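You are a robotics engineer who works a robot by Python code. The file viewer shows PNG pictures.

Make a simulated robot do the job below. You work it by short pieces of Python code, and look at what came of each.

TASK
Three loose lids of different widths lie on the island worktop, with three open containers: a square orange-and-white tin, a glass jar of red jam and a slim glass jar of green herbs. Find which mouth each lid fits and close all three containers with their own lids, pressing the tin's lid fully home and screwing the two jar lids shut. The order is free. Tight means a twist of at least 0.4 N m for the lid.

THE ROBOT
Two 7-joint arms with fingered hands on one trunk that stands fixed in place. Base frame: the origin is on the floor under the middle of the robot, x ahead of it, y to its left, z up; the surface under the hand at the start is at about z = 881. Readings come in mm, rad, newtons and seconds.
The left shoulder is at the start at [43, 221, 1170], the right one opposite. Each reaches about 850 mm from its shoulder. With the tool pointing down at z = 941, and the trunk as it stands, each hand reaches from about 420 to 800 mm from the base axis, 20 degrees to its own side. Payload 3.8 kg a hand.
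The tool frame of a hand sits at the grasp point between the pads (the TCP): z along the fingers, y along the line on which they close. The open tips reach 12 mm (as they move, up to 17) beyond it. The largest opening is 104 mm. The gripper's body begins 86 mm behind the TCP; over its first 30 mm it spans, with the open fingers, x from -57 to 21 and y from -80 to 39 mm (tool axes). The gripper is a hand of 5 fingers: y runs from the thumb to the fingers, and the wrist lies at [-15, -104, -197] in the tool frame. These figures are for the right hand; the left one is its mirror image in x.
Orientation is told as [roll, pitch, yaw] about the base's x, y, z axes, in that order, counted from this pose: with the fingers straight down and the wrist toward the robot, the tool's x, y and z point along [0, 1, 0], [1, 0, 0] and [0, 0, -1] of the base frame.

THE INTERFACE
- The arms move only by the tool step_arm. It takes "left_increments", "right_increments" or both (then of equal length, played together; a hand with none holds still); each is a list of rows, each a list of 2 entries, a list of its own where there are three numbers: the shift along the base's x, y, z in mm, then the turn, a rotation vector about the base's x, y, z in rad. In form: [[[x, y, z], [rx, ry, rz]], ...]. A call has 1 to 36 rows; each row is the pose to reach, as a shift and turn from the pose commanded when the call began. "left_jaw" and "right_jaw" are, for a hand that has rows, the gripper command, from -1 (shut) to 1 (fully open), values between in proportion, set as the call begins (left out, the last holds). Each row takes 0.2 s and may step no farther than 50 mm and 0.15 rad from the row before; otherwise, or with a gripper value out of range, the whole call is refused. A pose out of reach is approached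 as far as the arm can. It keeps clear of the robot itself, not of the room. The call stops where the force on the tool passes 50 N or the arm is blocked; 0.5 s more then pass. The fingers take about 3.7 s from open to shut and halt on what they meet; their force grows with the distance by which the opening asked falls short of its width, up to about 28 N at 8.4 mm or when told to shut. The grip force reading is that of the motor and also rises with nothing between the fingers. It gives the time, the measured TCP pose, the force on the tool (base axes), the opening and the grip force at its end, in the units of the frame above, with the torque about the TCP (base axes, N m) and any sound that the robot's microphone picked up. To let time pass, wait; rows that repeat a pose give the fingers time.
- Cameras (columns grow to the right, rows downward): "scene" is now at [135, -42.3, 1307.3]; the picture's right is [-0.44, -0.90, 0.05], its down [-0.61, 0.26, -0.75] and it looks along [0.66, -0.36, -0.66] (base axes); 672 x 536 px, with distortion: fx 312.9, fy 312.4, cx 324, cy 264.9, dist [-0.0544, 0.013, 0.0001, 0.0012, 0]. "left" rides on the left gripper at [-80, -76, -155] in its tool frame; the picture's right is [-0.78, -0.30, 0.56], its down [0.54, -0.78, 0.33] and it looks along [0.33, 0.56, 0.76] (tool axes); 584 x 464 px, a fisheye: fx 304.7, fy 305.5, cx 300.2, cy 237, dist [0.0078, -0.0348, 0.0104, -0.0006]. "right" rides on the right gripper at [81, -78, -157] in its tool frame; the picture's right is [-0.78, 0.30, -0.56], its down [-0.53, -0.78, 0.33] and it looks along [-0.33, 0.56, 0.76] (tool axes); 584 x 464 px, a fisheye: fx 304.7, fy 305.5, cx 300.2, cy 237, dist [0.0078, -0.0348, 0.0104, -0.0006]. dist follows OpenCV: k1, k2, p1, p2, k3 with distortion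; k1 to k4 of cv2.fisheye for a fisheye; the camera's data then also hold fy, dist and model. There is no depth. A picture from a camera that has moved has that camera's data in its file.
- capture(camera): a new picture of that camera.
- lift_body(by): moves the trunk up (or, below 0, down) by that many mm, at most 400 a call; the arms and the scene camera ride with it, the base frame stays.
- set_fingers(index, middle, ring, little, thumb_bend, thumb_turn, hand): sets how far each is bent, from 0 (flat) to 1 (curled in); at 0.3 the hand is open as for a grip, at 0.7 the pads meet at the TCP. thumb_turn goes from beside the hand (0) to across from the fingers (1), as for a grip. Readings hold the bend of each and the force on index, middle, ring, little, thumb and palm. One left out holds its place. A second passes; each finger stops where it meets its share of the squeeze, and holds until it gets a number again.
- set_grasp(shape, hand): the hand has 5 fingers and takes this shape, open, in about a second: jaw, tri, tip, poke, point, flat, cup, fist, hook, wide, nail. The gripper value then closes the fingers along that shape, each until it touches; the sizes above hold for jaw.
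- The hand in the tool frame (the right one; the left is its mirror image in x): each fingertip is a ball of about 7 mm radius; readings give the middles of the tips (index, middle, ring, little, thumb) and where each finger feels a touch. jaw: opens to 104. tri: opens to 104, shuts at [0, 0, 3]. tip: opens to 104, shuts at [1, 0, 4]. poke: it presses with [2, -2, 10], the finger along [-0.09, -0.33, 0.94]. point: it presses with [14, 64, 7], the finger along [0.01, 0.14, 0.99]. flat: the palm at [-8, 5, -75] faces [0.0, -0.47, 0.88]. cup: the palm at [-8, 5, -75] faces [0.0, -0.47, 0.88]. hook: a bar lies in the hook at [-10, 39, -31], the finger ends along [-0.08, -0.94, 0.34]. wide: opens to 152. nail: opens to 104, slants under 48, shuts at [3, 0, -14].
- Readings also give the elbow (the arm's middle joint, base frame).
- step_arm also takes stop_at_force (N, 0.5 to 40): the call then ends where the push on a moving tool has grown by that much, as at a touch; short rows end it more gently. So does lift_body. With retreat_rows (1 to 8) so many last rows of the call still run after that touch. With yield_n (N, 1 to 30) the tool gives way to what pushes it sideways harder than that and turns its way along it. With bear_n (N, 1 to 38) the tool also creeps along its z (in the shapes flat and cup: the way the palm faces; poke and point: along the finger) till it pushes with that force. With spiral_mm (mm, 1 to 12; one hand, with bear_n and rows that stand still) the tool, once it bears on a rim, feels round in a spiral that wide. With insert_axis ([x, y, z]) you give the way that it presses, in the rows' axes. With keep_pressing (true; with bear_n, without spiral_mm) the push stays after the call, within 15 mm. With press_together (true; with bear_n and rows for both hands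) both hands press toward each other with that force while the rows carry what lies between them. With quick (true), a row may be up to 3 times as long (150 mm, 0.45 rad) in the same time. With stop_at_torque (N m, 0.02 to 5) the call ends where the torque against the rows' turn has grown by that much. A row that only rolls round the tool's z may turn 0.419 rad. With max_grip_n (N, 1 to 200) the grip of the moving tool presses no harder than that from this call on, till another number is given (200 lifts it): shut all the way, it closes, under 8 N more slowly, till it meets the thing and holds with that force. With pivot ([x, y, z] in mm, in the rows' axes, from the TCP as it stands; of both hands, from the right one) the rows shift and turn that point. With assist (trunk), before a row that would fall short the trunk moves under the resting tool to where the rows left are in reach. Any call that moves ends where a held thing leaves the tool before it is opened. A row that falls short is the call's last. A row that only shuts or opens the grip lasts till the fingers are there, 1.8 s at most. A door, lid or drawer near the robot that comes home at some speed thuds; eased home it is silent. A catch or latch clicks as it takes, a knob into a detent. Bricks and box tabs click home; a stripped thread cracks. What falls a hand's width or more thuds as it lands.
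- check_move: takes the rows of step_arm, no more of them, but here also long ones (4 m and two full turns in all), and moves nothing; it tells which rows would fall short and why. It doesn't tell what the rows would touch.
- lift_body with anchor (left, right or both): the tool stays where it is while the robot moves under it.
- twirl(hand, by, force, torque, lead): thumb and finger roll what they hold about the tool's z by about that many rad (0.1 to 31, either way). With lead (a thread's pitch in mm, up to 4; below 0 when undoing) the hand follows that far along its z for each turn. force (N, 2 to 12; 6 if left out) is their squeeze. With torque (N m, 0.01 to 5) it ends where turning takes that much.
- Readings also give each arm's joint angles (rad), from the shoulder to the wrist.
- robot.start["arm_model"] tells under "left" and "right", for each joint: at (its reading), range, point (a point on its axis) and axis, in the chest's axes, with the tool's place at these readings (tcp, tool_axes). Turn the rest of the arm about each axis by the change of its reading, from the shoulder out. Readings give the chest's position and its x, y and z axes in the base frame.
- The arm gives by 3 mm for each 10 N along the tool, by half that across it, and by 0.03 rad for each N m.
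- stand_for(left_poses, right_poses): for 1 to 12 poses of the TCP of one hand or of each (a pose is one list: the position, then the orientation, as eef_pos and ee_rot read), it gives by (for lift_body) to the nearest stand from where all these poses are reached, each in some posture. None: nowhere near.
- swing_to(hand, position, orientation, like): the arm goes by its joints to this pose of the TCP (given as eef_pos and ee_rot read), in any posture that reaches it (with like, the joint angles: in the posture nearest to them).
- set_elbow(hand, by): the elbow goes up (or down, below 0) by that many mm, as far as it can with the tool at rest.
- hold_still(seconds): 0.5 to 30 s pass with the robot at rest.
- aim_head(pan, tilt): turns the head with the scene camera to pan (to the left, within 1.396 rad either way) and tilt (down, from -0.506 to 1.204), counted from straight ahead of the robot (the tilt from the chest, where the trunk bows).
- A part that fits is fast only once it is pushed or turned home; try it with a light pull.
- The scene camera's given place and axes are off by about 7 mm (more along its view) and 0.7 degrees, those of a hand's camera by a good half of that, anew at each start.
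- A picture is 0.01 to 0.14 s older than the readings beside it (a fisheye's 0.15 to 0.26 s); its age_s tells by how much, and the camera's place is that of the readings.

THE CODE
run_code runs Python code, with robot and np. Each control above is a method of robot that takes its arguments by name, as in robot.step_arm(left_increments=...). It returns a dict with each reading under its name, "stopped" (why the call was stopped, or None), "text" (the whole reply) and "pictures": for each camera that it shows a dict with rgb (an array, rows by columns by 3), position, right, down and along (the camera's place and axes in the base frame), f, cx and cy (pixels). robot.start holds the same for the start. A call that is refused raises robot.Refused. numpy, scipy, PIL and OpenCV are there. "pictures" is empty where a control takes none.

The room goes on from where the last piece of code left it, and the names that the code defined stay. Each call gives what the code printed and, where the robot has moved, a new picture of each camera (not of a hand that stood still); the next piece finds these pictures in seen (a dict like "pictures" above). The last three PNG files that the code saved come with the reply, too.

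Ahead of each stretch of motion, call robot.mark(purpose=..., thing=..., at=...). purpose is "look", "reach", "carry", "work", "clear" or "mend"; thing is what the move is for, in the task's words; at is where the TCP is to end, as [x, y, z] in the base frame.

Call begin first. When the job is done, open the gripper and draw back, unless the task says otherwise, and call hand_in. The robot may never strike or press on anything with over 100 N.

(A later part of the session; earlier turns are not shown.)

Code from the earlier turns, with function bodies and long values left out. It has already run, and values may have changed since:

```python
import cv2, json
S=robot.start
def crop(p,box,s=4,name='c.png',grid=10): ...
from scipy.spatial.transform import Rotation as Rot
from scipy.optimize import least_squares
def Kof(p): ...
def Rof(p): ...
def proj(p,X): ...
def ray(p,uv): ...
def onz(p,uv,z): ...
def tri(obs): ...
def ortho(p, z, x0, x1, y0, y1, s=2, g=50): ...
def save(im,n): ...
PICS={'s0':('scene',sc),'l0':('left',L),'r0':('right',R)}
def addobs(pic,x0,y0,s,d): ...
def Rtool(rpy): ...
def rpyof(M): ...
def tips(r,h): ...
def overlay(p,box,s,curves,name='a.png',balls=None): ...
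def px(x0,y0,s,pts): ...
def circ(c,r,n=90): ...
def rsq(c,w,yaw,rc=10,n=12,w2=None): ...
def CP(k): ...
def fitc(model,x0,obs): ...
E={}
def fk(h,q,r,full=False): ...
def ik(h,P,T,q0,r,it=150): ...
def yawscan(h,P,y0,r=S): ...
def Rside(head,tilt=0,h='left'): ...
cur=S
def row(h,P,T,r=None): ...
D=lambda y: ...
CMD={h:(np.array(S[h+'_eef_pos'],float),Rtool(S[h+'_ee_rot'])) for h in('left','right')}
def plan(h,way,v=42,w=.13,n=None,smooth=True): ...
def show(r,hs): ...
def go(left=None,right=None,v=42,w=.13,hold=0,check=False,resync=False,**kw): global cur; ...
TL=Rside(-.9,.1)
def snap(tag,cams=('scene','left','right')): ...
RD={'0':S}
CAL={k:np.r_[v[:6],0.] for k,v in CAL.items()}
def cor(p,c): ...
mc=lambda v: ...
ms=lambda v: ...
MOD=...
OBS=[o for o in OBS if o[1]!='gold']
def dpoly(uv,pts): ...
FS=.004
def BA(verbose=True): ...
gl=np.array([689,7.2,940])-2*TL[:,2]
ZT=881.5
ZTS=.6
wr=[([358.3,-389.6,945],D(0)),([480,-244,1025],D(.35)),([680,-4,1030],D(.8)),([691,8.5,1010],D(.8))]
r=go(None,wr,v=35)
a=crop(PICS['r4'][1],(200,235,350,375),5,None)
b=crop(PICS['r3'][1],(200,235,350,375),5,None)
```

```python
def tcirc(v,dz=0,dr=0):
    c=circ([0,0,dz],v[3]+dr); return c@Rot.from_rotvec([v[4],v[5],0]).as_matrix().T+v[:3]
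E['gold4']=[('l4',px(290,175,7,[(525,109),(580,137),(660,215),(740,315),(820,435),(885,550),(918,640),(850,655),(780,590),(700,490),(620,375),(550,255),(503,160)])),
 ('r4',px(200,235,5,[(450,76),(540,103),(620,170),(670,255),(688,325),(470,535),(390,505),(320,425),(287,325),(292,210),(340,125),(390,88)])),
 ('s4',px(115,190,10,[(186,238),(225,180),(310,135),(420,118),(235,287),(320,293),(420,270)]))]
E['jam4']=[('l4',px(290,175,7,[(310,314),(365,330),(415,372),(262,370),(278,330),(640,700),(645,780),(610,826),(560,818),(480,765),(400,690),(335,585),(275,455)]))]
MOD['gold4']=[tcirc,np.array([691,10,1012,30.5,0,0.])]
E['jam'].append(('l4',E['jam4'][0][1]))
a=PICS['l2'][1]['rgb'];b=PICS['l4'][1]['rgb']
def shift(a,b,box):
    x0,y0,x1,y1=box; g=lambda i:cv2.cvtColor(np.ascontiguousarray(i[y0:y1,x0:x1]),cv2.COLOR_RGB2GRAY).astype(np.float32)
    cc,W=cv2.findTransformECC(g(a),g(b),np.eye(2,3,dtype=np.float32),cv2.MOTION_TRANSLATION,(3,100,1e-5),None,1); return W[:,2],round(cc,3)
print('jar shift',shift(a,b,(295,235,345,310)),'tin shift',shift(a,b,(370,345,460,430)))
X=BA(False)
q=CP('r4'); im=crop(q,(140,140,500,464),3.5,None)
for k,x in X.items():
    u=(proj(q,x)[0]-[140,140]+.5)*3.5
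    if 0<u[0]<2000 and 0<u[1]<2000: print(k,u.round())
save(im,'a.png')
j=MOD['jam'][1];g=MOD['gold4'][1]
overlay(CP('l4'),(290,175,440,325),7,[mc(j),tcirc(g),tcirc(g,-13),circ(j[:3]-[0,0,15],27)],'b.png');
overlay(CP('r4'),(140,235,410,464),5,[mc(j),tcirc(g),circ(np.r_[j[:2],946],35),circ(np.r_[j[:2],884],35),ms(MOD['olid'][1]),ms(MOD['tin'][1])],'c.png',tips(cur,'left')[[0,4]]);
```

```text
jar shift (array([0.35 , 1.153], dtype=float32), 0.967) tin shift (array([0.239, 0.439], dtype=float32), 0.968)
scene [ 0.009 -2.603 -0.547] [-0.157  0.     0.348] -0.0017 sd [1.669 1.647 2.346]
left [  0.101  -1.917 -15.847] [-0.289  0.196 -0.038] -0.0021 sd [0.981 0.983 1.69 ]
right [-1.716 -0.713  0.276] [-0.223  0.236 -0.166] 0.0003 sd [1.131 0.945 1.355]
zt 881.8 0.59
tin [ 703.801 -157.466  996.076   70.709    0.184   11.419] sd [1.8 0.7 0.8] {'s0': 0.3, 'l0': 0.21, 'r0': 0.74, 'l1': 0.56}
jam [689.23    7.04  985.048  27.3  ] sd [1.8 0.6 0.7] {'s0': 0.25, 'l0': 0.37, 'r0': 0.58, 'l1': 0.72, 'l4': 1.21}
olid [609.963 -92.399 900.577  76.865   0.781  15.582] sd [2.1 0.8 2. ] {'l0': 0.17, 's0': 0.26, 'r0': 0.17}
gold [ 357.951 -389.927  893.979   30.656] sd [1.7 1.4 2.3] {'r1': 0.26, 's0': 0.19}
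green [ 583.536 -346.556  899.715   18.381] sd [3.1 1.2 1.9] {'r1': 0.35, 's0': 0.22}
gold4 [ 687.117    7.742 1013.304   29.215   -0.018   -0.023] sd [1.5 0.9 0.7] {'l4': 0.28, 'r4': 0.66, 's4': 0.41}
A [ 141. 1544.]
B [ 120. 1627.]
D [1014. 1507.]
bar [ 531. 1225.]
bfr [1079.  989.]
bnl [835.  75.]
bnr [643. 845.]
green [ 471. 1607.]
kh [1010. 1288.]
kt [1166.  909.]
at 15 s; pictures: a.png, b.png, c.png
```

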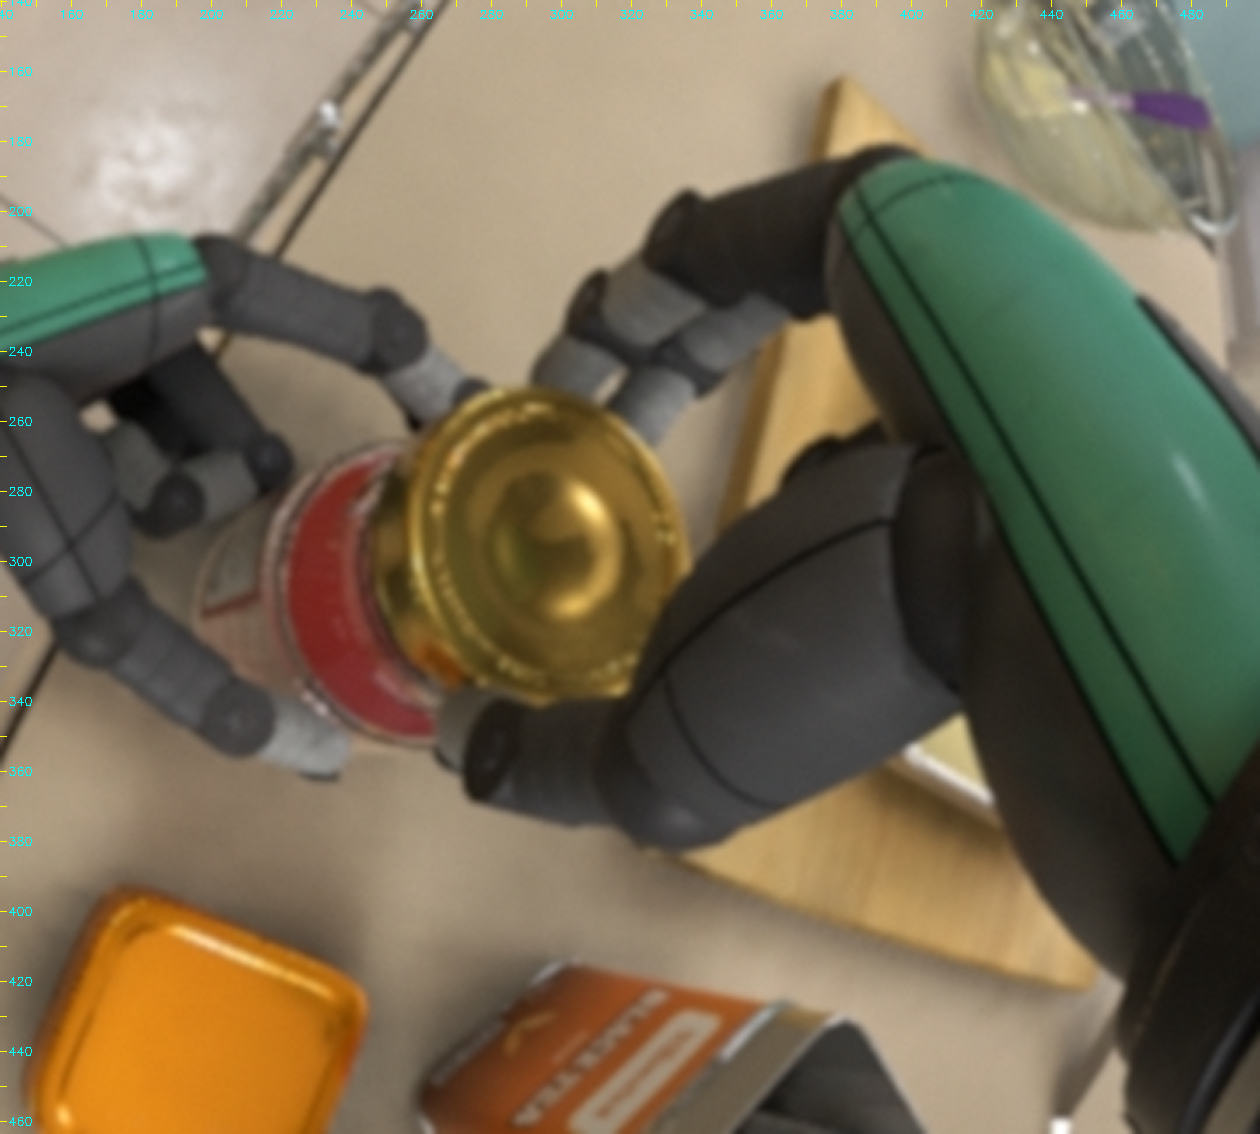

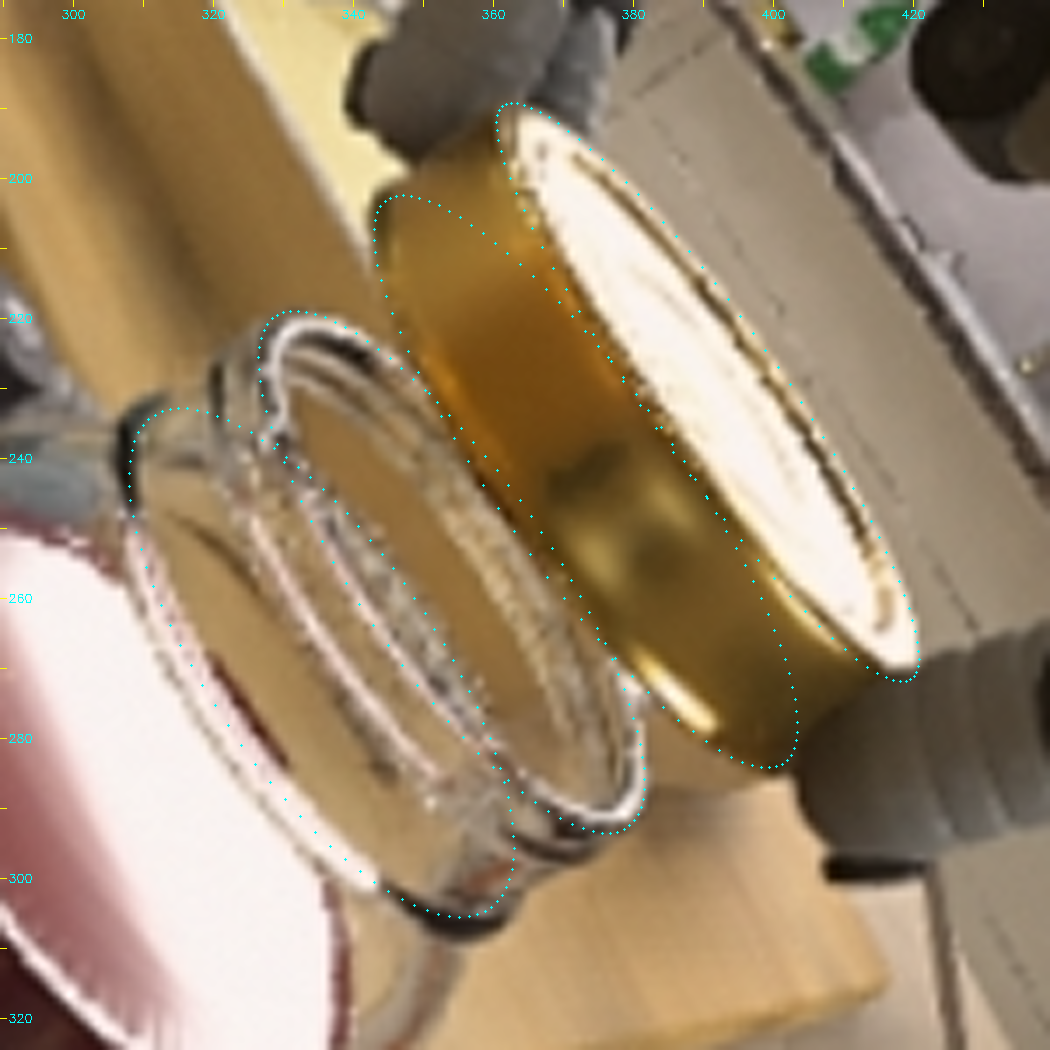

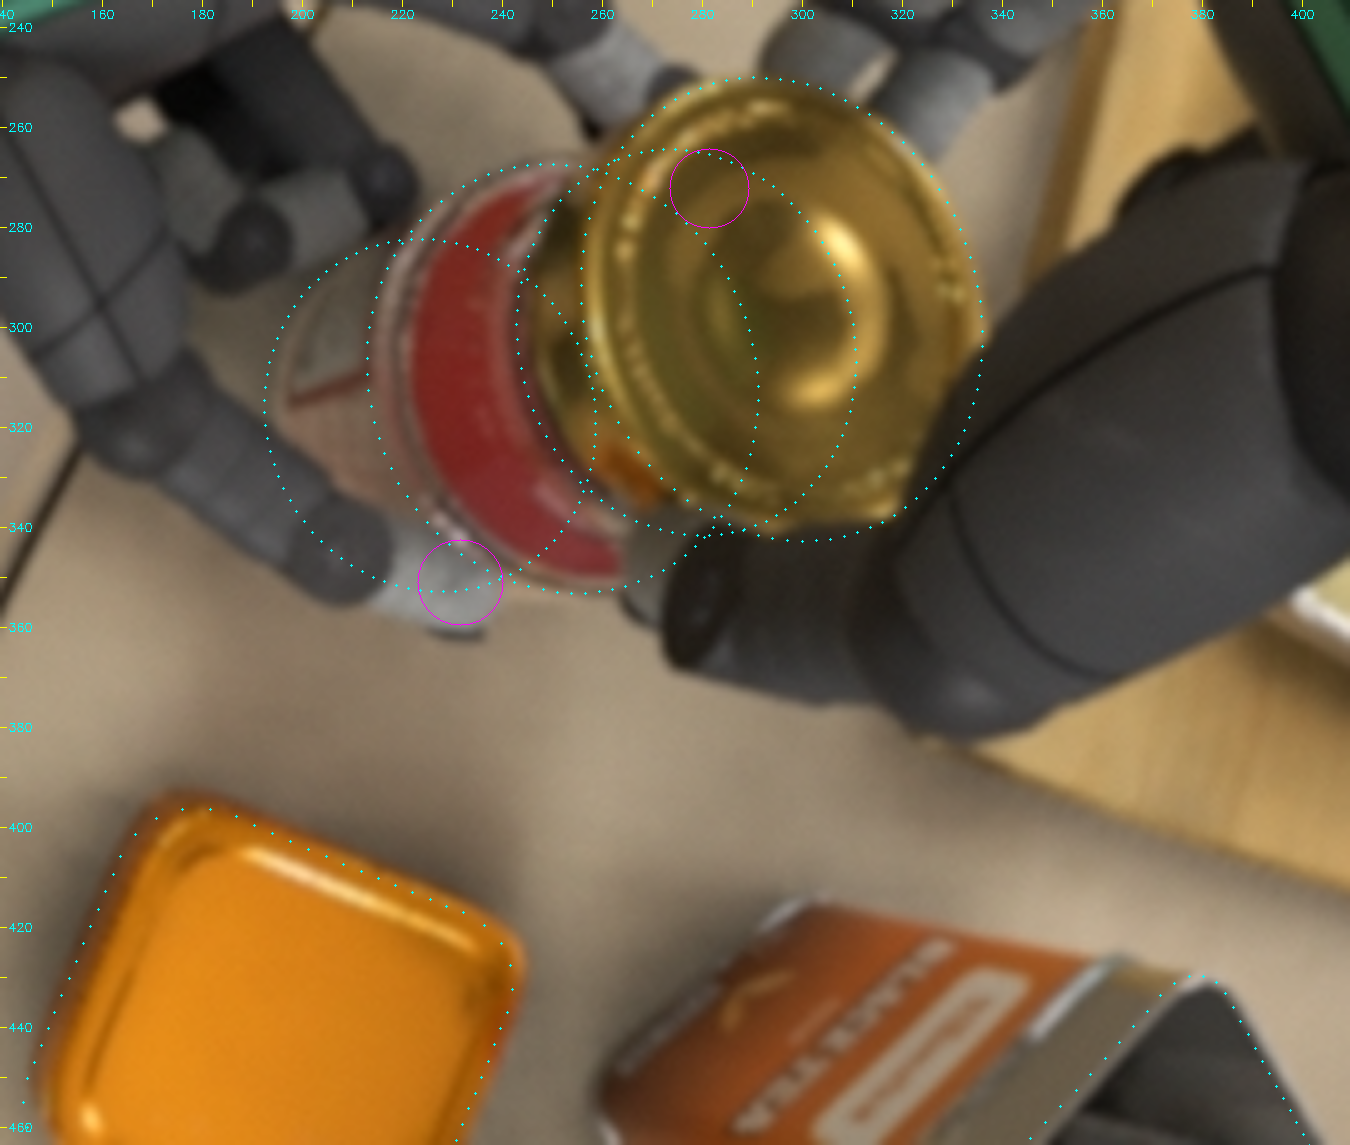

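```python
import inspect
addobs('r4',140,140,3.5,dict(bnl=(841,75),bfr=(1093,985)))
E['tin'].append(('r4',px(140,235,5,[(1205,977),(1155,1028),(1103,1095),(1255,1030),(1293,1110)])))
E['olid'].append(('r4',px(140,235,5,[(526,970),(497,1050),(462,1135),(510,932)])))
E['olid'].append(('l1',px(275,245,5,[(632,1045),(612,965),(588,890),(612,1090),(500,785)])))
E['jam']=E['jam'][:4]; MOD['jam4']=[mc,MOD['jam'][1].copy()]
def intool(tag,h,P): r=RD[tag]; return (np.array(P)-r[h+'_eef_pos'])@Rtool(r[h+'_ee_rot'])
EXTRA=[lambda M:(intool('4','right',M['gold4'][:3])[:2]-[.4,-.9])/[1.2,.5],
       lambda M:[(intool('4','left',np.r_[M['jam4'][:2],939])[1]-3.1)/.5],
       lambda M:(M['jam4']-M['jam']-[-.3,-.3,0,0])/[.4,.4,.3,.3],
       lambda M:[(M['gold4'][3]-29.8)/.5]]
PS={}
def CP(k):
    q=cor(PICS[k][1],PICS[k][0])
    return cor(q,np.r_[PS[k],0]) if k in PS else q
def BA(verbose=False):
    names=sorted({k for _,k,_ in OBS}); X0=[]
    for n in names: X0.append(tri([(CP(p),uv) for p,k,uv in OBS if k==n])[0])
    cams=list(CAL)
    sig={'scene':np.r_[4,4,10,[.008]*3,FS],'left':np.r_[2.3,2.3,7,[.0045]*3,FS],'right':np.r_[2.3,2.3,7,[.0045]*3,FS]}
    used=sorted({p for p,_,_ in OBS}|{p for m in MOD for p,_ in E[m]})
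    byp={p:[(names.index(k),uv) for pp,k,uv in OBS if pp==p] for p in used}
    ps=np.r_[[.25]*3,[.0012]*3]
    n1=22+3*len(names); n0=n1+6*len(used)
    def f(v,det=False):
        C={k:v[7*i:7*i+7]*sig[k] for i,k in enumerate(cams)}; zt=v[21]; XX=v[22:n1].reshape(-1,3); pp=v[n1:n0].reshape(-1,6)*ps
        Q={k:cor(PICS[k][1],C[PICS[k][0]]+np.r_[pp[i],0]) for i,k in enumerate(used)}
        r={p:(proj(Q[p],XX[[i for i,_ in o]])-np.array([u for _,u in o])) for p,o in byp.items() if o}
        j=n0; M={}; rc={}
        for m,(fn,x) in MOD.items():
            M[m]=v[j:j+len(x)]; j+=len(x); c=fn(M[m])
            for ii,(p,pts) in enumerate(E[m]): rc[m,p,ii]=dpoly(proj(Q[p],c),pts)
        if det: return C,zt,XX,r,M,rc,pp
        return np.r_[np.concatenate([x.ravel() for x in r.values()])/.4,np.concatenate(list(rc.values()))/.8,v[:21],v[n1:n0],(zt-ZT)/ZTS,[(XX[names.index(k)][2]-zt)/.4 for k in 'ABCD'],np.concatenate([e(M) for e in EXTRA])]
    s=least_squares(f,np.r_[np.concatenate([CAL[k]/sig[k] for k in cams]),881.5,np.ravel(X0),np.concatenate([PS.get(k,np.zeros(6))/ps for k in used]),np.concatenate([x for _,x in MOD.values()])],loss='soft_l1',f_scale=2,x_scale='jac',max_nfev=12)
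    C,zt,XX,r,M,rc,pp=f(s.x,True); CAL.update(C); PS.update(zip(used,pp))
    for m in M: MOD[m][1]=M[m]
    sd=np.sqrt(np.diag(np.linalg.pinv(s.jac.T@s.jac)))
    for i,k in enumerate(cams): print(k,C[k][:3],np.degrees(C[k][3:6]),round(C[k][6],4),'sd',sd[7*i:7*i+3]*sig[k][:3])
    print('zt',round(zt,2),'cost',s.cost,'extra',[np.round(e(M),1) for e in EXTRA]); j=n0
    for m in M: print(m,M[m],'sd',sd[j:j+3].round(1),{p:round(float(np.sqrt((e**2).mean())),2) for (mm,p,_),e in rc.items() if mm==m}); j+=len(M[m])
    if verbose:
        for p in r: print(p,{names[i]:e.round(1).tolist() for (i,_),e in zip(byp[p],r[p])})
    return dict(zip(names,XX))
FS=.008
X=BA(True)
print(intool('4','right',MOD['gold4'][1][:3]))
```

```text
scene [-0.289 -3.907  2.118] [-0.155 -0.109  0.318] -0.0035 sd [1.448 1.622 3.414]
left [ -0.277  -2.882 -14.441] [-0.157  0.067 -0.173] -0.0018 sd [0.874 0.71  1.489]
right [ 0.586 -1.351  4.024] [-0.034 -0.032 -0.013] -0.0018 sd [0.819 0.679 1.174]
zt 881.17 cost 76.66027202538845 extra [array([-0.1, -1.4]), array([0.5]), array([-0.6, -0. , -0.5,  0.3]), array([-1.4])]
tin [ 707.461 -157.376  995.693   69.996    0.17     9.004] sd [0.9 0.8 0.7] {'s0': 0.29, 'l0': 0.38, 'r0': 0.73, 'l1': 0.55, 'r4': 0.81}
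jam [692.883   7.833 984.434  27.427] sd [0.7 0.6 0.7] {'s0': 0.2, 'l0': 0.35, 'r0': 0.43, 'l1': 0.63}
olid [614.804 -91.715 899.75   74.864   0.79   11.65 ] sd [0.9 0.8 1. ] {'l0': 0.49, 's0': 0.24, 'r0': 0.42, 'r4': 0.76, 'l1': 1.39}
gold [ 361.295 -390.395  892.996   30.567] sd [1.2 1.4 2.4] {'r1': 0.3, 's0': 0.2}
green [ 587.549 -346.804  898.521   18.432] sd [2.9 1.3 2.1] {'r1': 0.38, 's0': 0.18}
gold4 [ 689.729    9.031 1012.828   29.118   -0.021   -0.021] sd [0.7 0.6 0.7] {'l4': 0.36, 'r4': 0.67, 's4': 0.3}
jam4 [692.361   7.53  984.269  27.523] sd [0.7 0.6 0.7] {'l4': 1.18}
l0 {'A': [0.2, -0.0], 'B': [0.1, 0.0], 'C': [-0.4, 0.8], 'D': [-0.3, -0.0], 'bfr': [0.1, 0.1], 'bnl': [0.1, 0.2], 'bnr': [0.1, -0.1], 'kh': [0.2, -0.3], 'kt': [-0.6, 0.0], 'bar': [0.0, -0.5], 'green': [0.1, -0.1]}
l1 {'D': [-0.3, 0.3], 'bnl': [-0.0, 0.2], 'bfr': [0.0, -0.9], 'kt': [0.4, -0.1], 'bar': [0.1, -0.4]}
r0 {'A': [0.3, 0.1], 'B': [-0.1, 0.1], 'C': [0.0, 0.4], 'bfr': [-0.1, -0.5], 'bnl': [0.3, -0.5], 'kh': [0.3, -0.2], 'kt': [-0.2, 0.3], 'bar': [-0.2, 0.3], 'green': [0.5, 0.2]}
r1 {'A': [-0.4, -0.1], 'B': [0.2, -0.0], 'C': [0.2, -0.2], 'D': [0.2, -0.2], 'bfr': [0.7, 0.2], 'kh': [-0.3, -0.2], 'kt': [-0.0, 0.4], 'bar': [-0.5, -0.0], 'green': [-0.4, -0.2]}
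r4 {'bnl': [-0.1, -0.1], 'bfr': [-1.0, 0.3]}
s0 {'A': [-0.0, -0.3], 'B': [-0.3, 0.3], 'C': [0.4, -0.3], 'D': [0.3, 0.1], 'bfr': [-0.1, -0.1], 'bnl': [-0.0, -0.0], 'bnr': [-0.2, 0.0], 'kh': [0.1, 0.5], 'kt': [-0.0, -0.1], 'bar': [0.4, 0.1], 'green': [0.0, 0.0]}
[ 0.239 -1.587 -2.223]
at 15 s; pictures: none, as the robot has not moved
```

```python
robot.mark(purpose='carry',thing='gold lid onto the jam jar',at=[693.2,8.6,991])
Tg=Rot.from_rotvec([.007,.005,0]).as_matrix()@D(.8)
r=go(None,[([693.2,8.4,1001],Tg),([693.2,8.4,984],Tg)],v=2.2,stop_at_force=3)
snap('5')
a=crop(PICS['l5'][1],(290,175,440,325),5,None);b=crop(PICS['r5'][1],(200,225,350,375),5,None);save(np.hstack([a,b]),'b.png')
```

```text
t 17.9 stopped: stopped in row 10 (right hand): the force on the tool changed by as much as was asked; the commanded pose now lies on the row's line, as far along as the tool got
  right eef_pos=[695.6, 10.1, 995.5] ee_rot=[0.005, 0.006, 0.802] force=[1.3, -0.8, 2.0] moment=[-0.04, 0.04, -0.01] opening=52.0 finger_force=15.9 finger forces=[8.9, 7.3, 0.0, 0.0, 15.8, 0.0]
  > left_touch: [[-9.6, 37.6, 4.4], [8.1, 37.7, 4.8], -, -, [-0.6, -31.6, 1.6]]
  > right_touch: [[7.8, 29.7, 4.2], [-6.1, 29.0, 3.8], -, -, [1.1, -30.5, 2.4]]
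  > right joints allow a turn about the tool's z of: [1.396, -0.175]
  > stopped in row 10 (right hand): the force on the tool changed by as much as was asked; the commanded pose now lies on the row's line, as far along as the tool got
at 18 s; pictures: scene, right, b.png
```

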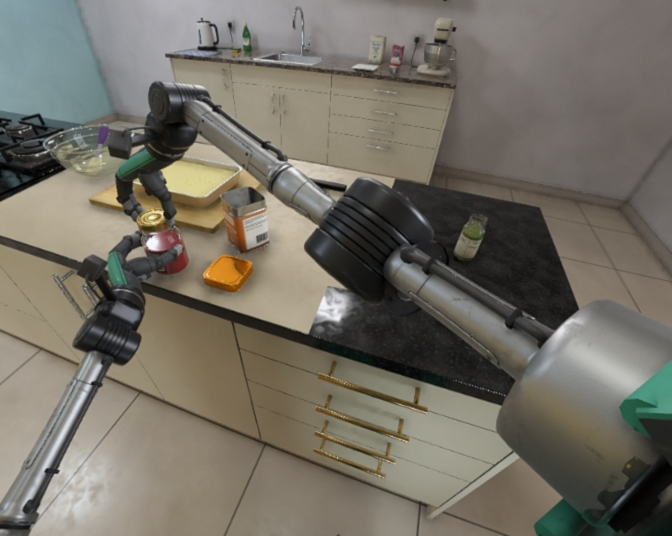

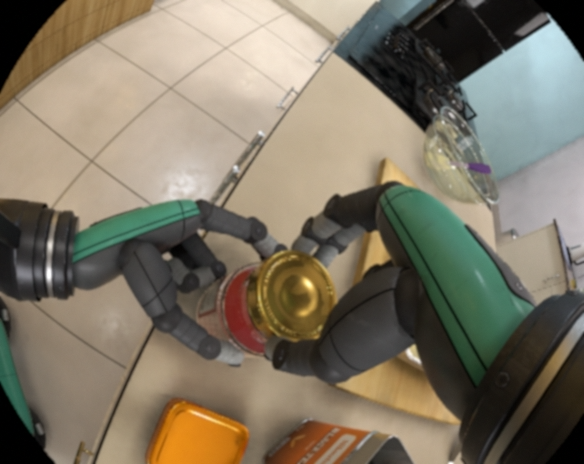

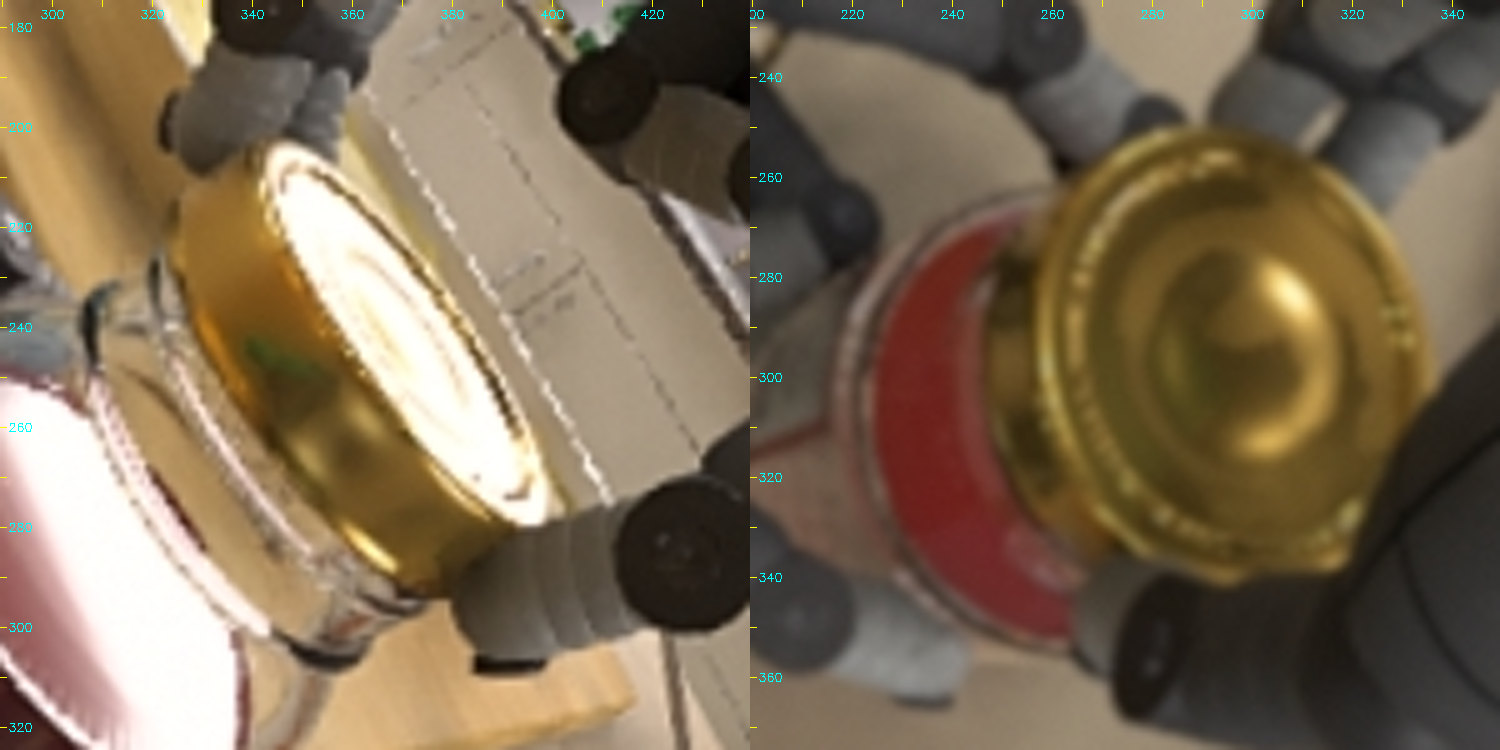

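```python
CMD['right']=(np.array([693.9,9.6,995.5]),Rot.from_rotvec([.006,.008,.002]).as_matrix()@D(.8))
def go(left=None,right=None,v=42,w=.13,hold=0,check=False,**kw):
    global cur
    W={h:x for h,x in(('left',left),('right',right)) if x}
    n=max(plan(h,x,v,w) for h,x in W.items())
    rows={h+'_increments':plan(h,x,v,w,n) for h,x in W.items()}
    for k in rows: rows[k]+= [rows[k][-1]]*hold
    if check: print(n,robot.check_move(**rows)['text'].split('\n')[0]); return
    r=robot.step_arm(**rows,**kw); cur=r
    for h,x in W.items():
        P,T=np.array(x[-1][0],float),x[-1][1]; m=np.array(r[h+'_eef_pos'],float); Tm=Rtool(r[h+'_ee_rot'])
        if r['stopped']:
            A=np.array([[[0,0,0],[0,0,0]]]+rows[h+'_increments']).reshape(-1,6)
            u=np.linspace(0,len(A)-1,1500); B=np.c_[[np.interp(u,np.arange(len(A)),A[:,k]) for k in range(6)]].T
            e=B-np.r_[m-CMD[h][0],Rot.from_matrix(Tm@CMD[h][1].T).as_rotvec()]; e[:,3:]*=100
            if 'bear_n' in kw: e[:,2]=0
            b=B[(e**2).sum(1).argmin()]; P=CMD[h][0]+b[:3]; T=Rot.from_rotvec(b[3:]).as_matrix()@CMD[h][1]
        if 'bear_n' in kw: P=P+T[:,2]*((m-P)@T[:,2])
        CMD[h]=(P,T)
    show(r,W); return r
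def view(tag,bl=(290,175,440,325),br=(200,225,350,375),s=5):
    snap(tag); save(np.hstack([crop(PICS['l'+tag][1],bl,s,None),crop(PICS['r'+tag][1],br,s,None)]),'b.png')
robot.mark(purpose='work',thing='seat the gold lid on the jam jar',at=[693.3,8.9,991])
P,T=CMD['right']
r=go(None,[(P+[-2.0,-1.1,0],T)],v=.6,hold=4,bear_n=4)
view('6')
```

```text
t 20.1 stopped: None
  right eef_pos=[692.9, 8.0, 988.2] ee_rot=[0.009, -0.005, 0.802] force=[1.7, -1.2, 3.2] moment=[0.01, 0.05, -0.02] opening=52.0 finger_force=15.3 finger forces=[8.9, 8.0, 0.0, 0.0, 15.9, 0.0]
  > left_mean force: [-1.19, 0.65, 1.17]
  > left_touch: [[-7.3, 37.4, 5.7], [8.7, 37.5, 4.8], -, -, [-0.5, -31.8, 1.8]]
  > right_mean force: [2.28, -0.71, 2.15]
  > right_touch: [[8.2, 29.1, 4.3], [-6.5, 29.2, 3.8], -, -, [0.9, -31.2, 2.8]]
  > right joints allow a turn about the tool's z of: [1.396, -0.175]
at 20 s; pictures: scene, right, b.png
```

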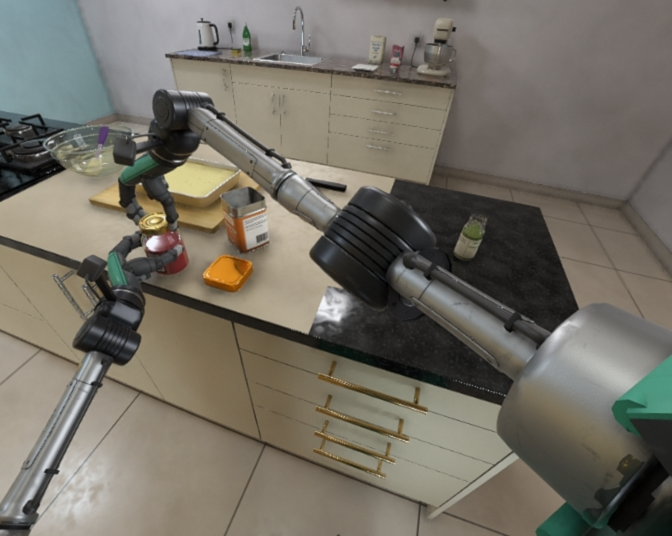

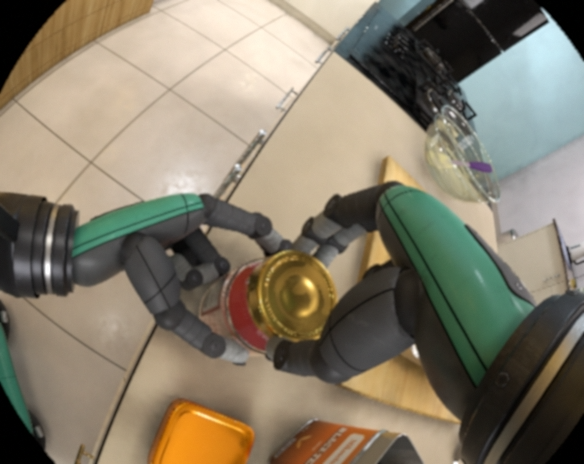

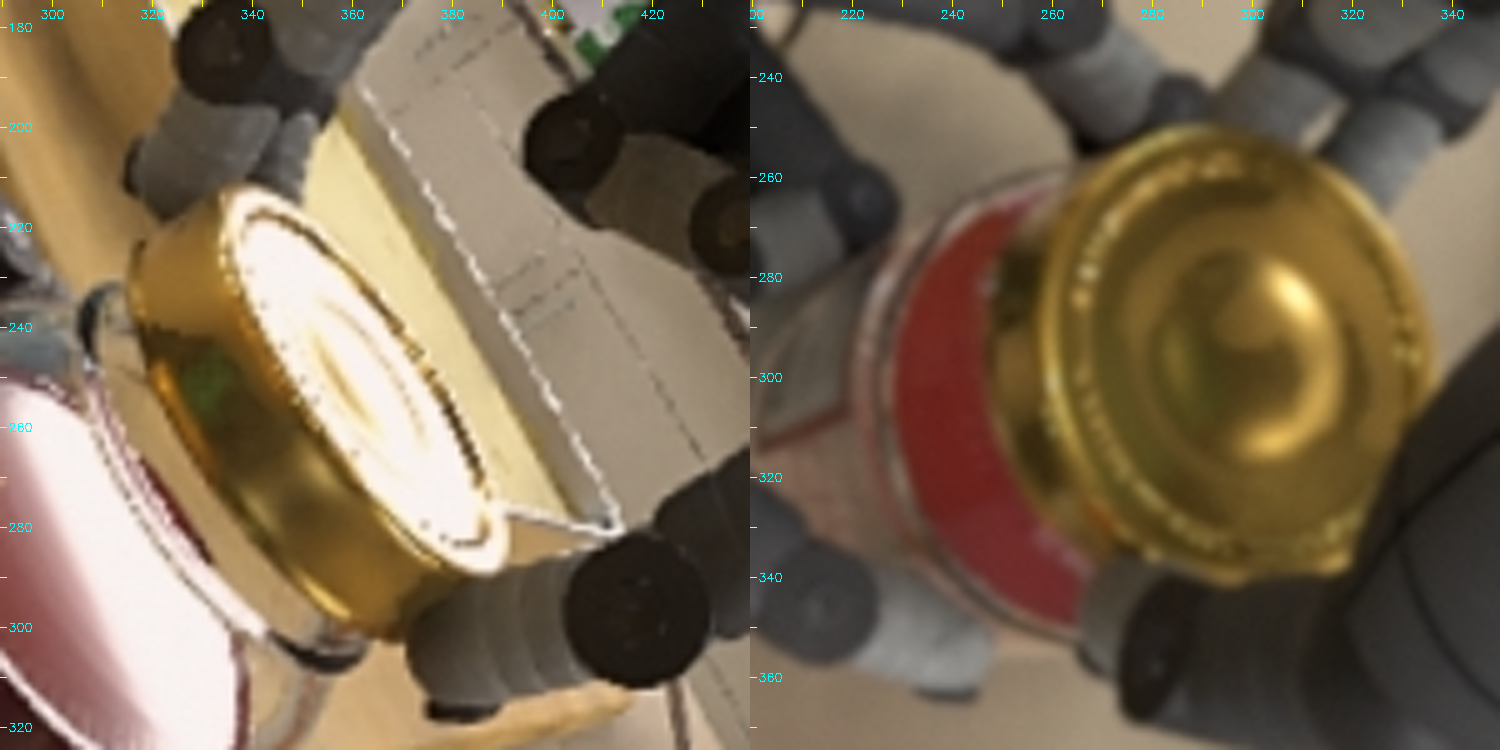

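```python
off=np.array([.2,-1.1,0])
print(CMD['right'][0],rpyof(CMD['right'][1]))
cj=(CMD['right'][0]+CMD['right'][1]@off)[:2]+[.6,-.2]; print(cj)
def arc(c,y0,y1,z,off,n=6,dz=0):
    return [(np.r_[c,z+dz*k/n]-D(y0+(y1-y0)*k/n)@off,D(y0+(y1-y0)*k/n)) for k in range(1,n+1)]
wr=arc(cj,.8,-.45,CMD['right'][0][2],off)
n=plan('right',wr); t=robot.check_move(right_increments=plan('right',wr,n=n))['text']; print(t)
if t.startswith('every'):
    robot.mark(purpose='work',thing='screw the gold lid onto the jam jar',at=[693,8,987])
    r=go(None,wr,w=.12,bear_n=4,stop_at_torque=.4)
    view('7')
```

```text
[691.842   8.544 988.212] [0.01  0.001 0.802]
[691.533   7.692]
every row is in reach
right fingertips at the last pose, as now bent (base frame): [[726.0, 0.0, 982.0], [719.0, -16.0, 982.0], [678.0, -14.0, 1052.0], [672.0, -24.0, 1056.0], [660.0, 22.0, 983.0]]
t 23.1 stopped: None
  right eef_pos=[692.9, 7.1, 987.0] ee_rot=[0.003, -0.004, -0.448] force=[0.8, -1.3, 4.9] moment=[0.0, 0.02, 0.05] opening=51.8 finger_force=15.9 finger forces=[9.5, 6.9, 0.0, 0.0, 15.6, 0.2]
  > left_touch: [[-8.0, 38.4, 4.6], [8.9, 38.2, 5.1], -, -, [-0.1, -32.0, 2.3]]
  > right_touch: [[8.4, 29.3, 3.7], [-7.5, 28.5, 3.6], -, -, [1.3, -30.7, 3.3]]
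  > right joints allow a turn about the tool's z of: [0.175, -1.396]
at 23 s; pictures: scene, right, b.png
```

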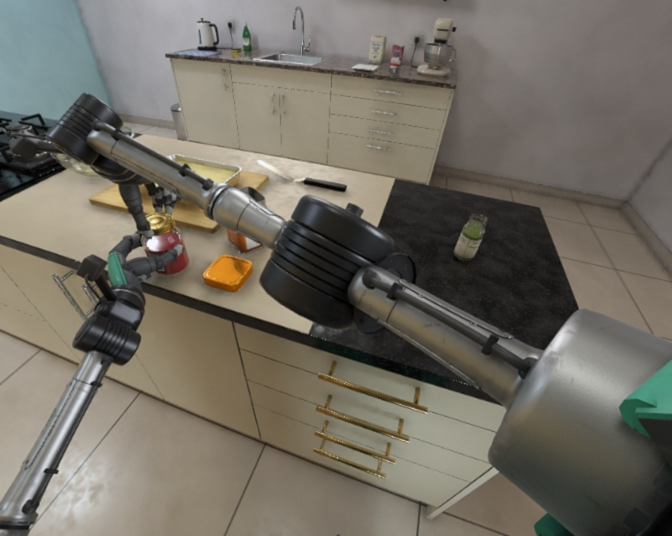

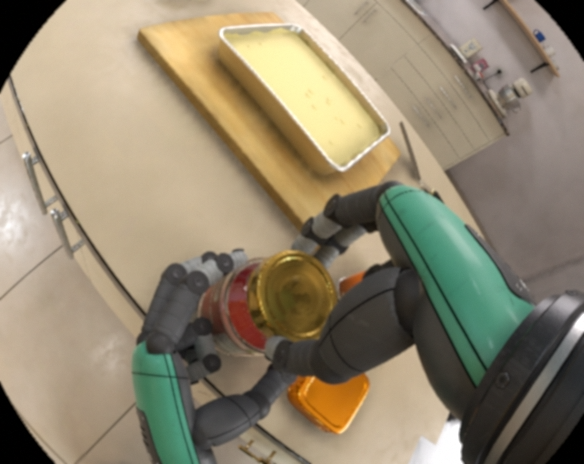

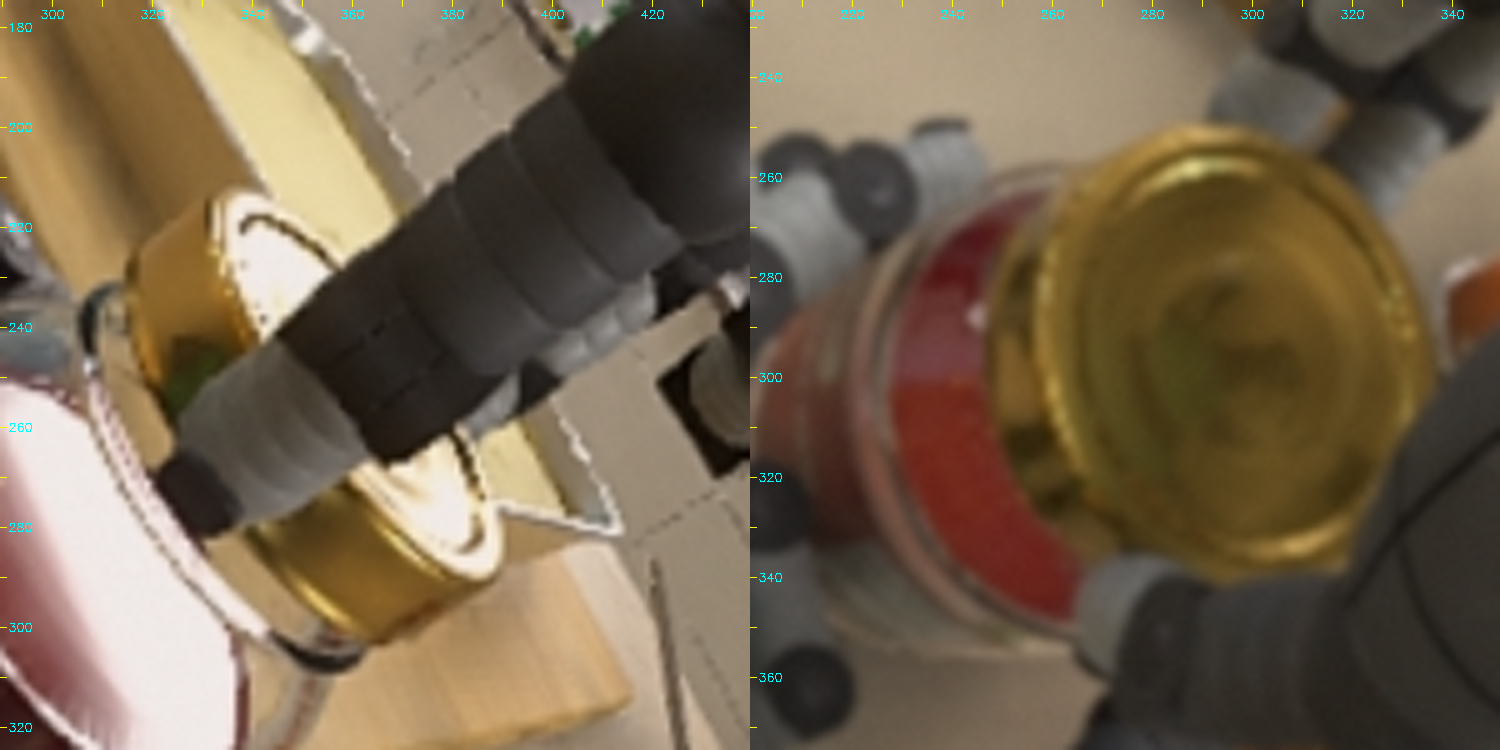

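```python
def jaw(h,val,n=1,**kw):
    global cur
    r=robot.step_arm(**{h+'_increments':[[[0,0,0],[0,0,0]]]*n,h+'_jaw':val},**kw); cur=r; show(r,[h]); return r
def show(r,hs):
    print('t',r.get('time_s'),'stopped:',r['stopped'])
    for h in hs:
        print(' ',h,*[f"{k}={r.get(h+'_'+k)}" for k in('eef_pos','ee_rot','force','moment','opening','finger forces')])
    for l in r['text'].split('\n'):
        k=l.split(':')[0]
        if k not in S and not k.startswith('stopped') and 'joints allow' not in k and not(k.endswith('touch') and k.split('_')[0] not in hs): print('  >',l)
def yaw(h='right'): return rpyof(CMD[h][1])[2]
def stroke(c,y0,y1,op,z,off,grip=22,tq=.5,bear=4,w=.11):
    jaw('right',op)
    go(None,arc(c,yaw(),y0,z,off,3),w=.135)
    r=jaw('right',-1,3,max_grip_n=grip)
    r=go(None,arc(c,y0,y1,z,off),w=w,bear_n=bear,stop_at_torque=tq)
    print('  left',r['left_force'],r['left_moment'],r['left_finger forces'])
    return r
cj=cj+[.3,-.2]
r=stroke(cj,.9,-.48,.42,986.5,off)
view('8')
```

```text
t 25.0 stopped: None
  right eef_pos=[692.8, 7.2, 986.8] ee_rot=[0.005, -0.005, -0.449] force=[-0.2, -0.3, 0.4] moment=[0.0, 0.03, 0.01] opening=74.4 finger forces=[0.0, 0.0, 0.0, 0.0, 0.1, 0.0]
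  > left_mean force: [-1.01, 0.04, 0.93]
  > right_mean force: [0.08, -0.34, 0.71]
t 27.9 stopped: None
  right eef_pos=[694.0, 9.4, 985.8] ee_rot=[0.001, -0.002, 0.903] force=[-0.2, 0.5, -0.1] moment=[0.03, 0.01, 0.0] opening=74.0 finger forces=[0.1, 0.1, 0.0, 0.1, 0.0, 0.0]
t 30.2 stopped: None
  right eef_pos=[694.3, 9.2, 985.6] ee_rot=[0.001, -0.001, 0.899] force=[0.6, 0.5, -0.4] moment=[-0.05, 0.01, -0.04] opening=49.1 finger forces=[11.0, 11.5, 0.0, 0.0, 21.6, 0.0]
  > left_mean force: [-1.23, -0.04, 0.41]
  > right_mean force: [0.17, 0.12, -0.08]
  > right_touch: [[7.8, 28.1, 4.0], [-7.1, 28.0, 4.4], -, -, [0.6, -31.3, 2.9]]
t 33.3 stopped: None
  right eef_pos=[694.5, 6.5, 984.7] ee_rot=[0.008, -0.004, -0.473] force=[2.0, -1.6, 3.0] moment=[0.01, 0.02, 0.07] opening=48.7 finger forces=[11.6, 12.0, 0.0, 0.0, 21.6, 0.0]
  > right_touch: [[7.8, 28.6, 3.6], [-6.9, 27.9, 4.2], -, -, [0.2, -32.0, 3.0]]
  left [-1.8, 1.1, 0.1] [-0.02, 0.03, -0.05] [7.0, 7.8, 0.0, 0.0, 14.3, 0.1]
at 33 s; pictures: scene, right, b.png
```

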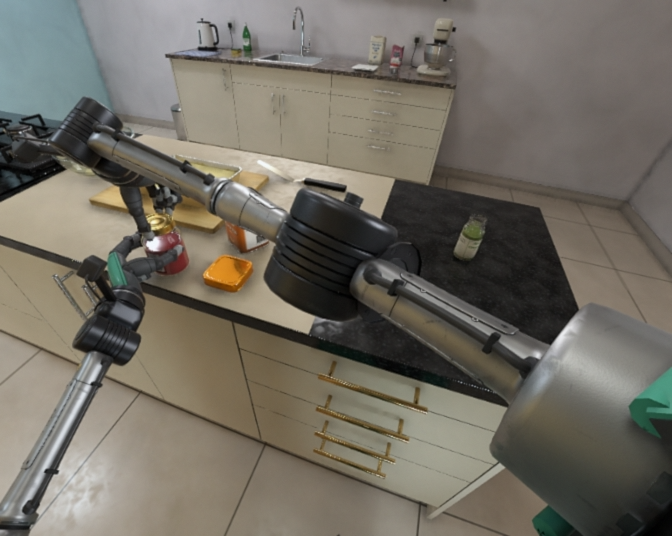

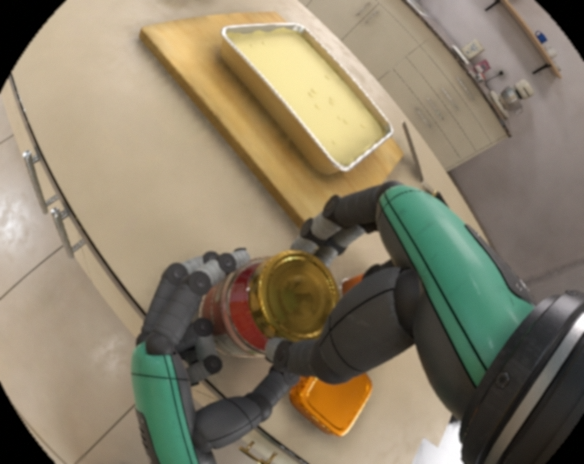

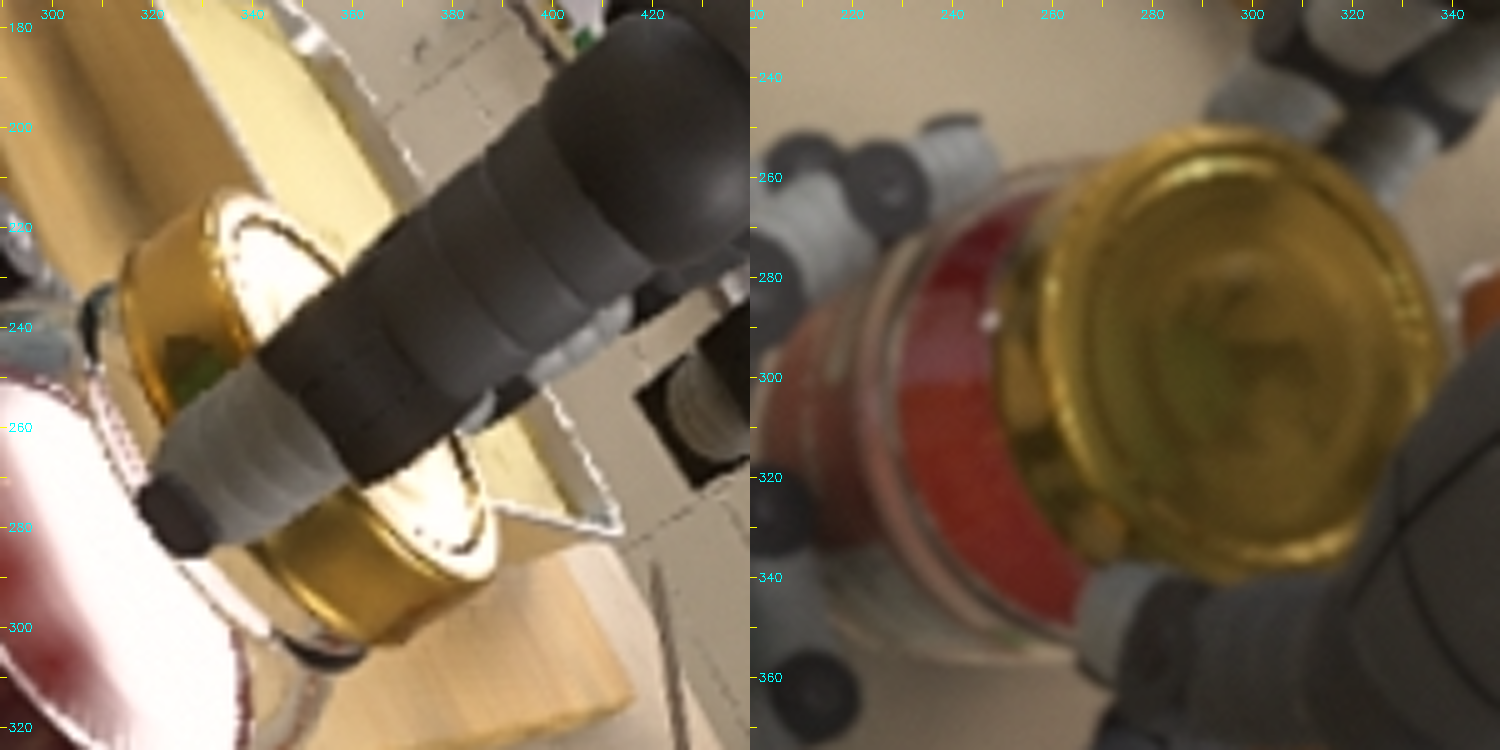

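```python
def stroke(c,y0,y1,op,z,off,grip=22,tq=.5,bear=4,w=.11):
    jaw('right',op)
    go(None,arc(c,yaw(),y0,z,off,3),w=.135)
    r=jaw('right',-1,1,max_grip_n=grip)
    r=go(None,arc(c,y0,y1,z,off),w=w,bear_n=bear,stop_at_torque=tq)
    print('  left',r['left_force'],r['left_moment'],r['left_finger forces'])
    return r
cj=cj+[.3,-.3]
for z in(986,985.5):
    r=stroke(cj,.9,-.48,.38,z,off)
    if r['stopped'] or r['right_moment'][2]>.15: break
view('9')
```

```text
t 34.8 stopped: None
  right eef_pos=[692.5, 7.5, 980.1] ee_rot=[0.003, -0.002, -0.474] force=[1.1, 0.2, -0.6] moment=[0.02, -0.01, 0.02] opening=72.7 finger forces=[0.0, 0.0, 0.0, 0.0, 0.1, 0.1]
  > left_mean force: [-1.02, 0.74, -0.09]
  > right_mean force: [0.55, -0.53, 1.1]
t 37.6 stopped: None
  right eef_pos=[693.2, 8.1, 984.1] ee_rot=[0.003, 0.001, 0.901] force=[-0.5, 0.7, -0.3] moment=[-0.01, 0.04, 0.0] opening=72.7 finger forces=[0.0, 0.1, 0.1, 0.0, 0.1, 0.0]
t 39.7 stopped: None
  right eef_pos=[693.6, 8.1, 984.2] ee_rot=[0.005, 0.002, 0.897] force=[0.2, -0.4, 0.3] moment=[-0.09, 0.03, -0.03] opening=49.6 finger forces=[10.8, 10.5, 0.1, 0.1, 21.5, 0.0]
  > left_mean force: [-1.24, 0.64, -0.06]
  > right_mean force: [0.19, -0.19, 0.14]
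  > right_touch: [[7.1, 29.4, 3.4], [-6.6, 29.5, 3.6], -, -, [0.4, -30.0, 3.1]]
t 43.0 stopped: None
  right eef_pos=[693.5, 7.2, 980.8] ee_rot=[0.003, -0.003, -0.476] force=[-0.5, -0.9, 3.6] moment=[0.03, 0.02, 0.04] opening=49.1 finger forces=[11.7, 9.8, 0.0, 0.0, 22.6, 0.0]
  > right_touch: [[7.8, 28.5, 3.7], [-8.4, 29.2, 3.6], -, -, [0.1, -30.0, 3.0]]
  left [0.6, 0.4, -0.3] [0.03, 0.01, -0.08] [6.9, 7.8, 0.0, 0.0, 14.1, 0.1]
t 44.9 stopped: None
  right eef_pos=[693.5, 7.3, 980.4] ee_rot=[-0.002, -0.001, -0.48] force=[0.1, 0.3, 0.6] moment=[0.0, 0.03, 0.03] opening=72.5 finger forces=[0.1, 0.1, 0.0, 0.0, 0.1, 0.1]
  > left_mean force: [-0.53, 0.19, 0.02]
  > right_mean force: [-0.14, -0.3, 0.67]
t 48.4 stopped: None
  right eef_pos=[691.9, 6.7, 981.5] ee_rot=[0.001, 0.003, 0.904] force=[-0.5, 0.2, -0.2] moment=[-0.01, 0.01, -0.03] opening=72.5 finger forces=[0.1, 0.1, 0.1, 0.0, 0.0, 0.0]
t 50.6 stopped: None
  right eef_pos=[692.0, 7.0, 981.8] ee_rot=[0.001, 0.002, 0.901] force=[2.3, 0.2, 0.3] moment=[-0.01, 0.03, -0.05] opening=50.1 finger forces=[11.9, 10.6, 0.0, 0.0, 21.9, 0.0]
  > left_mean force: [-0.91, -0.2, 0.49]
  > right_mean force: [0.56, 0.15, -0.05]
  > right_touch: [[9.2, 29.1, 3.9], [-7.3, 28.5, 4.0], -, -, [0.7, -30.4, 2.7]]
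t 53.3 stopped: stopped in row 9 (right hand): the torque grew by the amount asked; the commanded pose is now the measured one
  right eef_pos=[692.6, 7.9, 980.8] ee_rot=[0.001, -0.005, 0.168] force=[0.0, -2.4, 1.1] moment=[0.0, 0.06, 0.4] opening=48.0 finger forces=[12.5, 9.2, 0.0, 0.0, 23.1, 0.0]
  > right_touch: [[9.6, 29.0, 3.8], [-6.4, 27.6, 4.2], -, -, [0.0, -31.4, 3.3]]
  left [-1.1, 0.6, 0.1] [0.01, -0.02, -0.39] [6.3, 7.9, 0.0, 0.1, 13.8, 0.0]
at 53 s; pictures: scene, right, b.png
```

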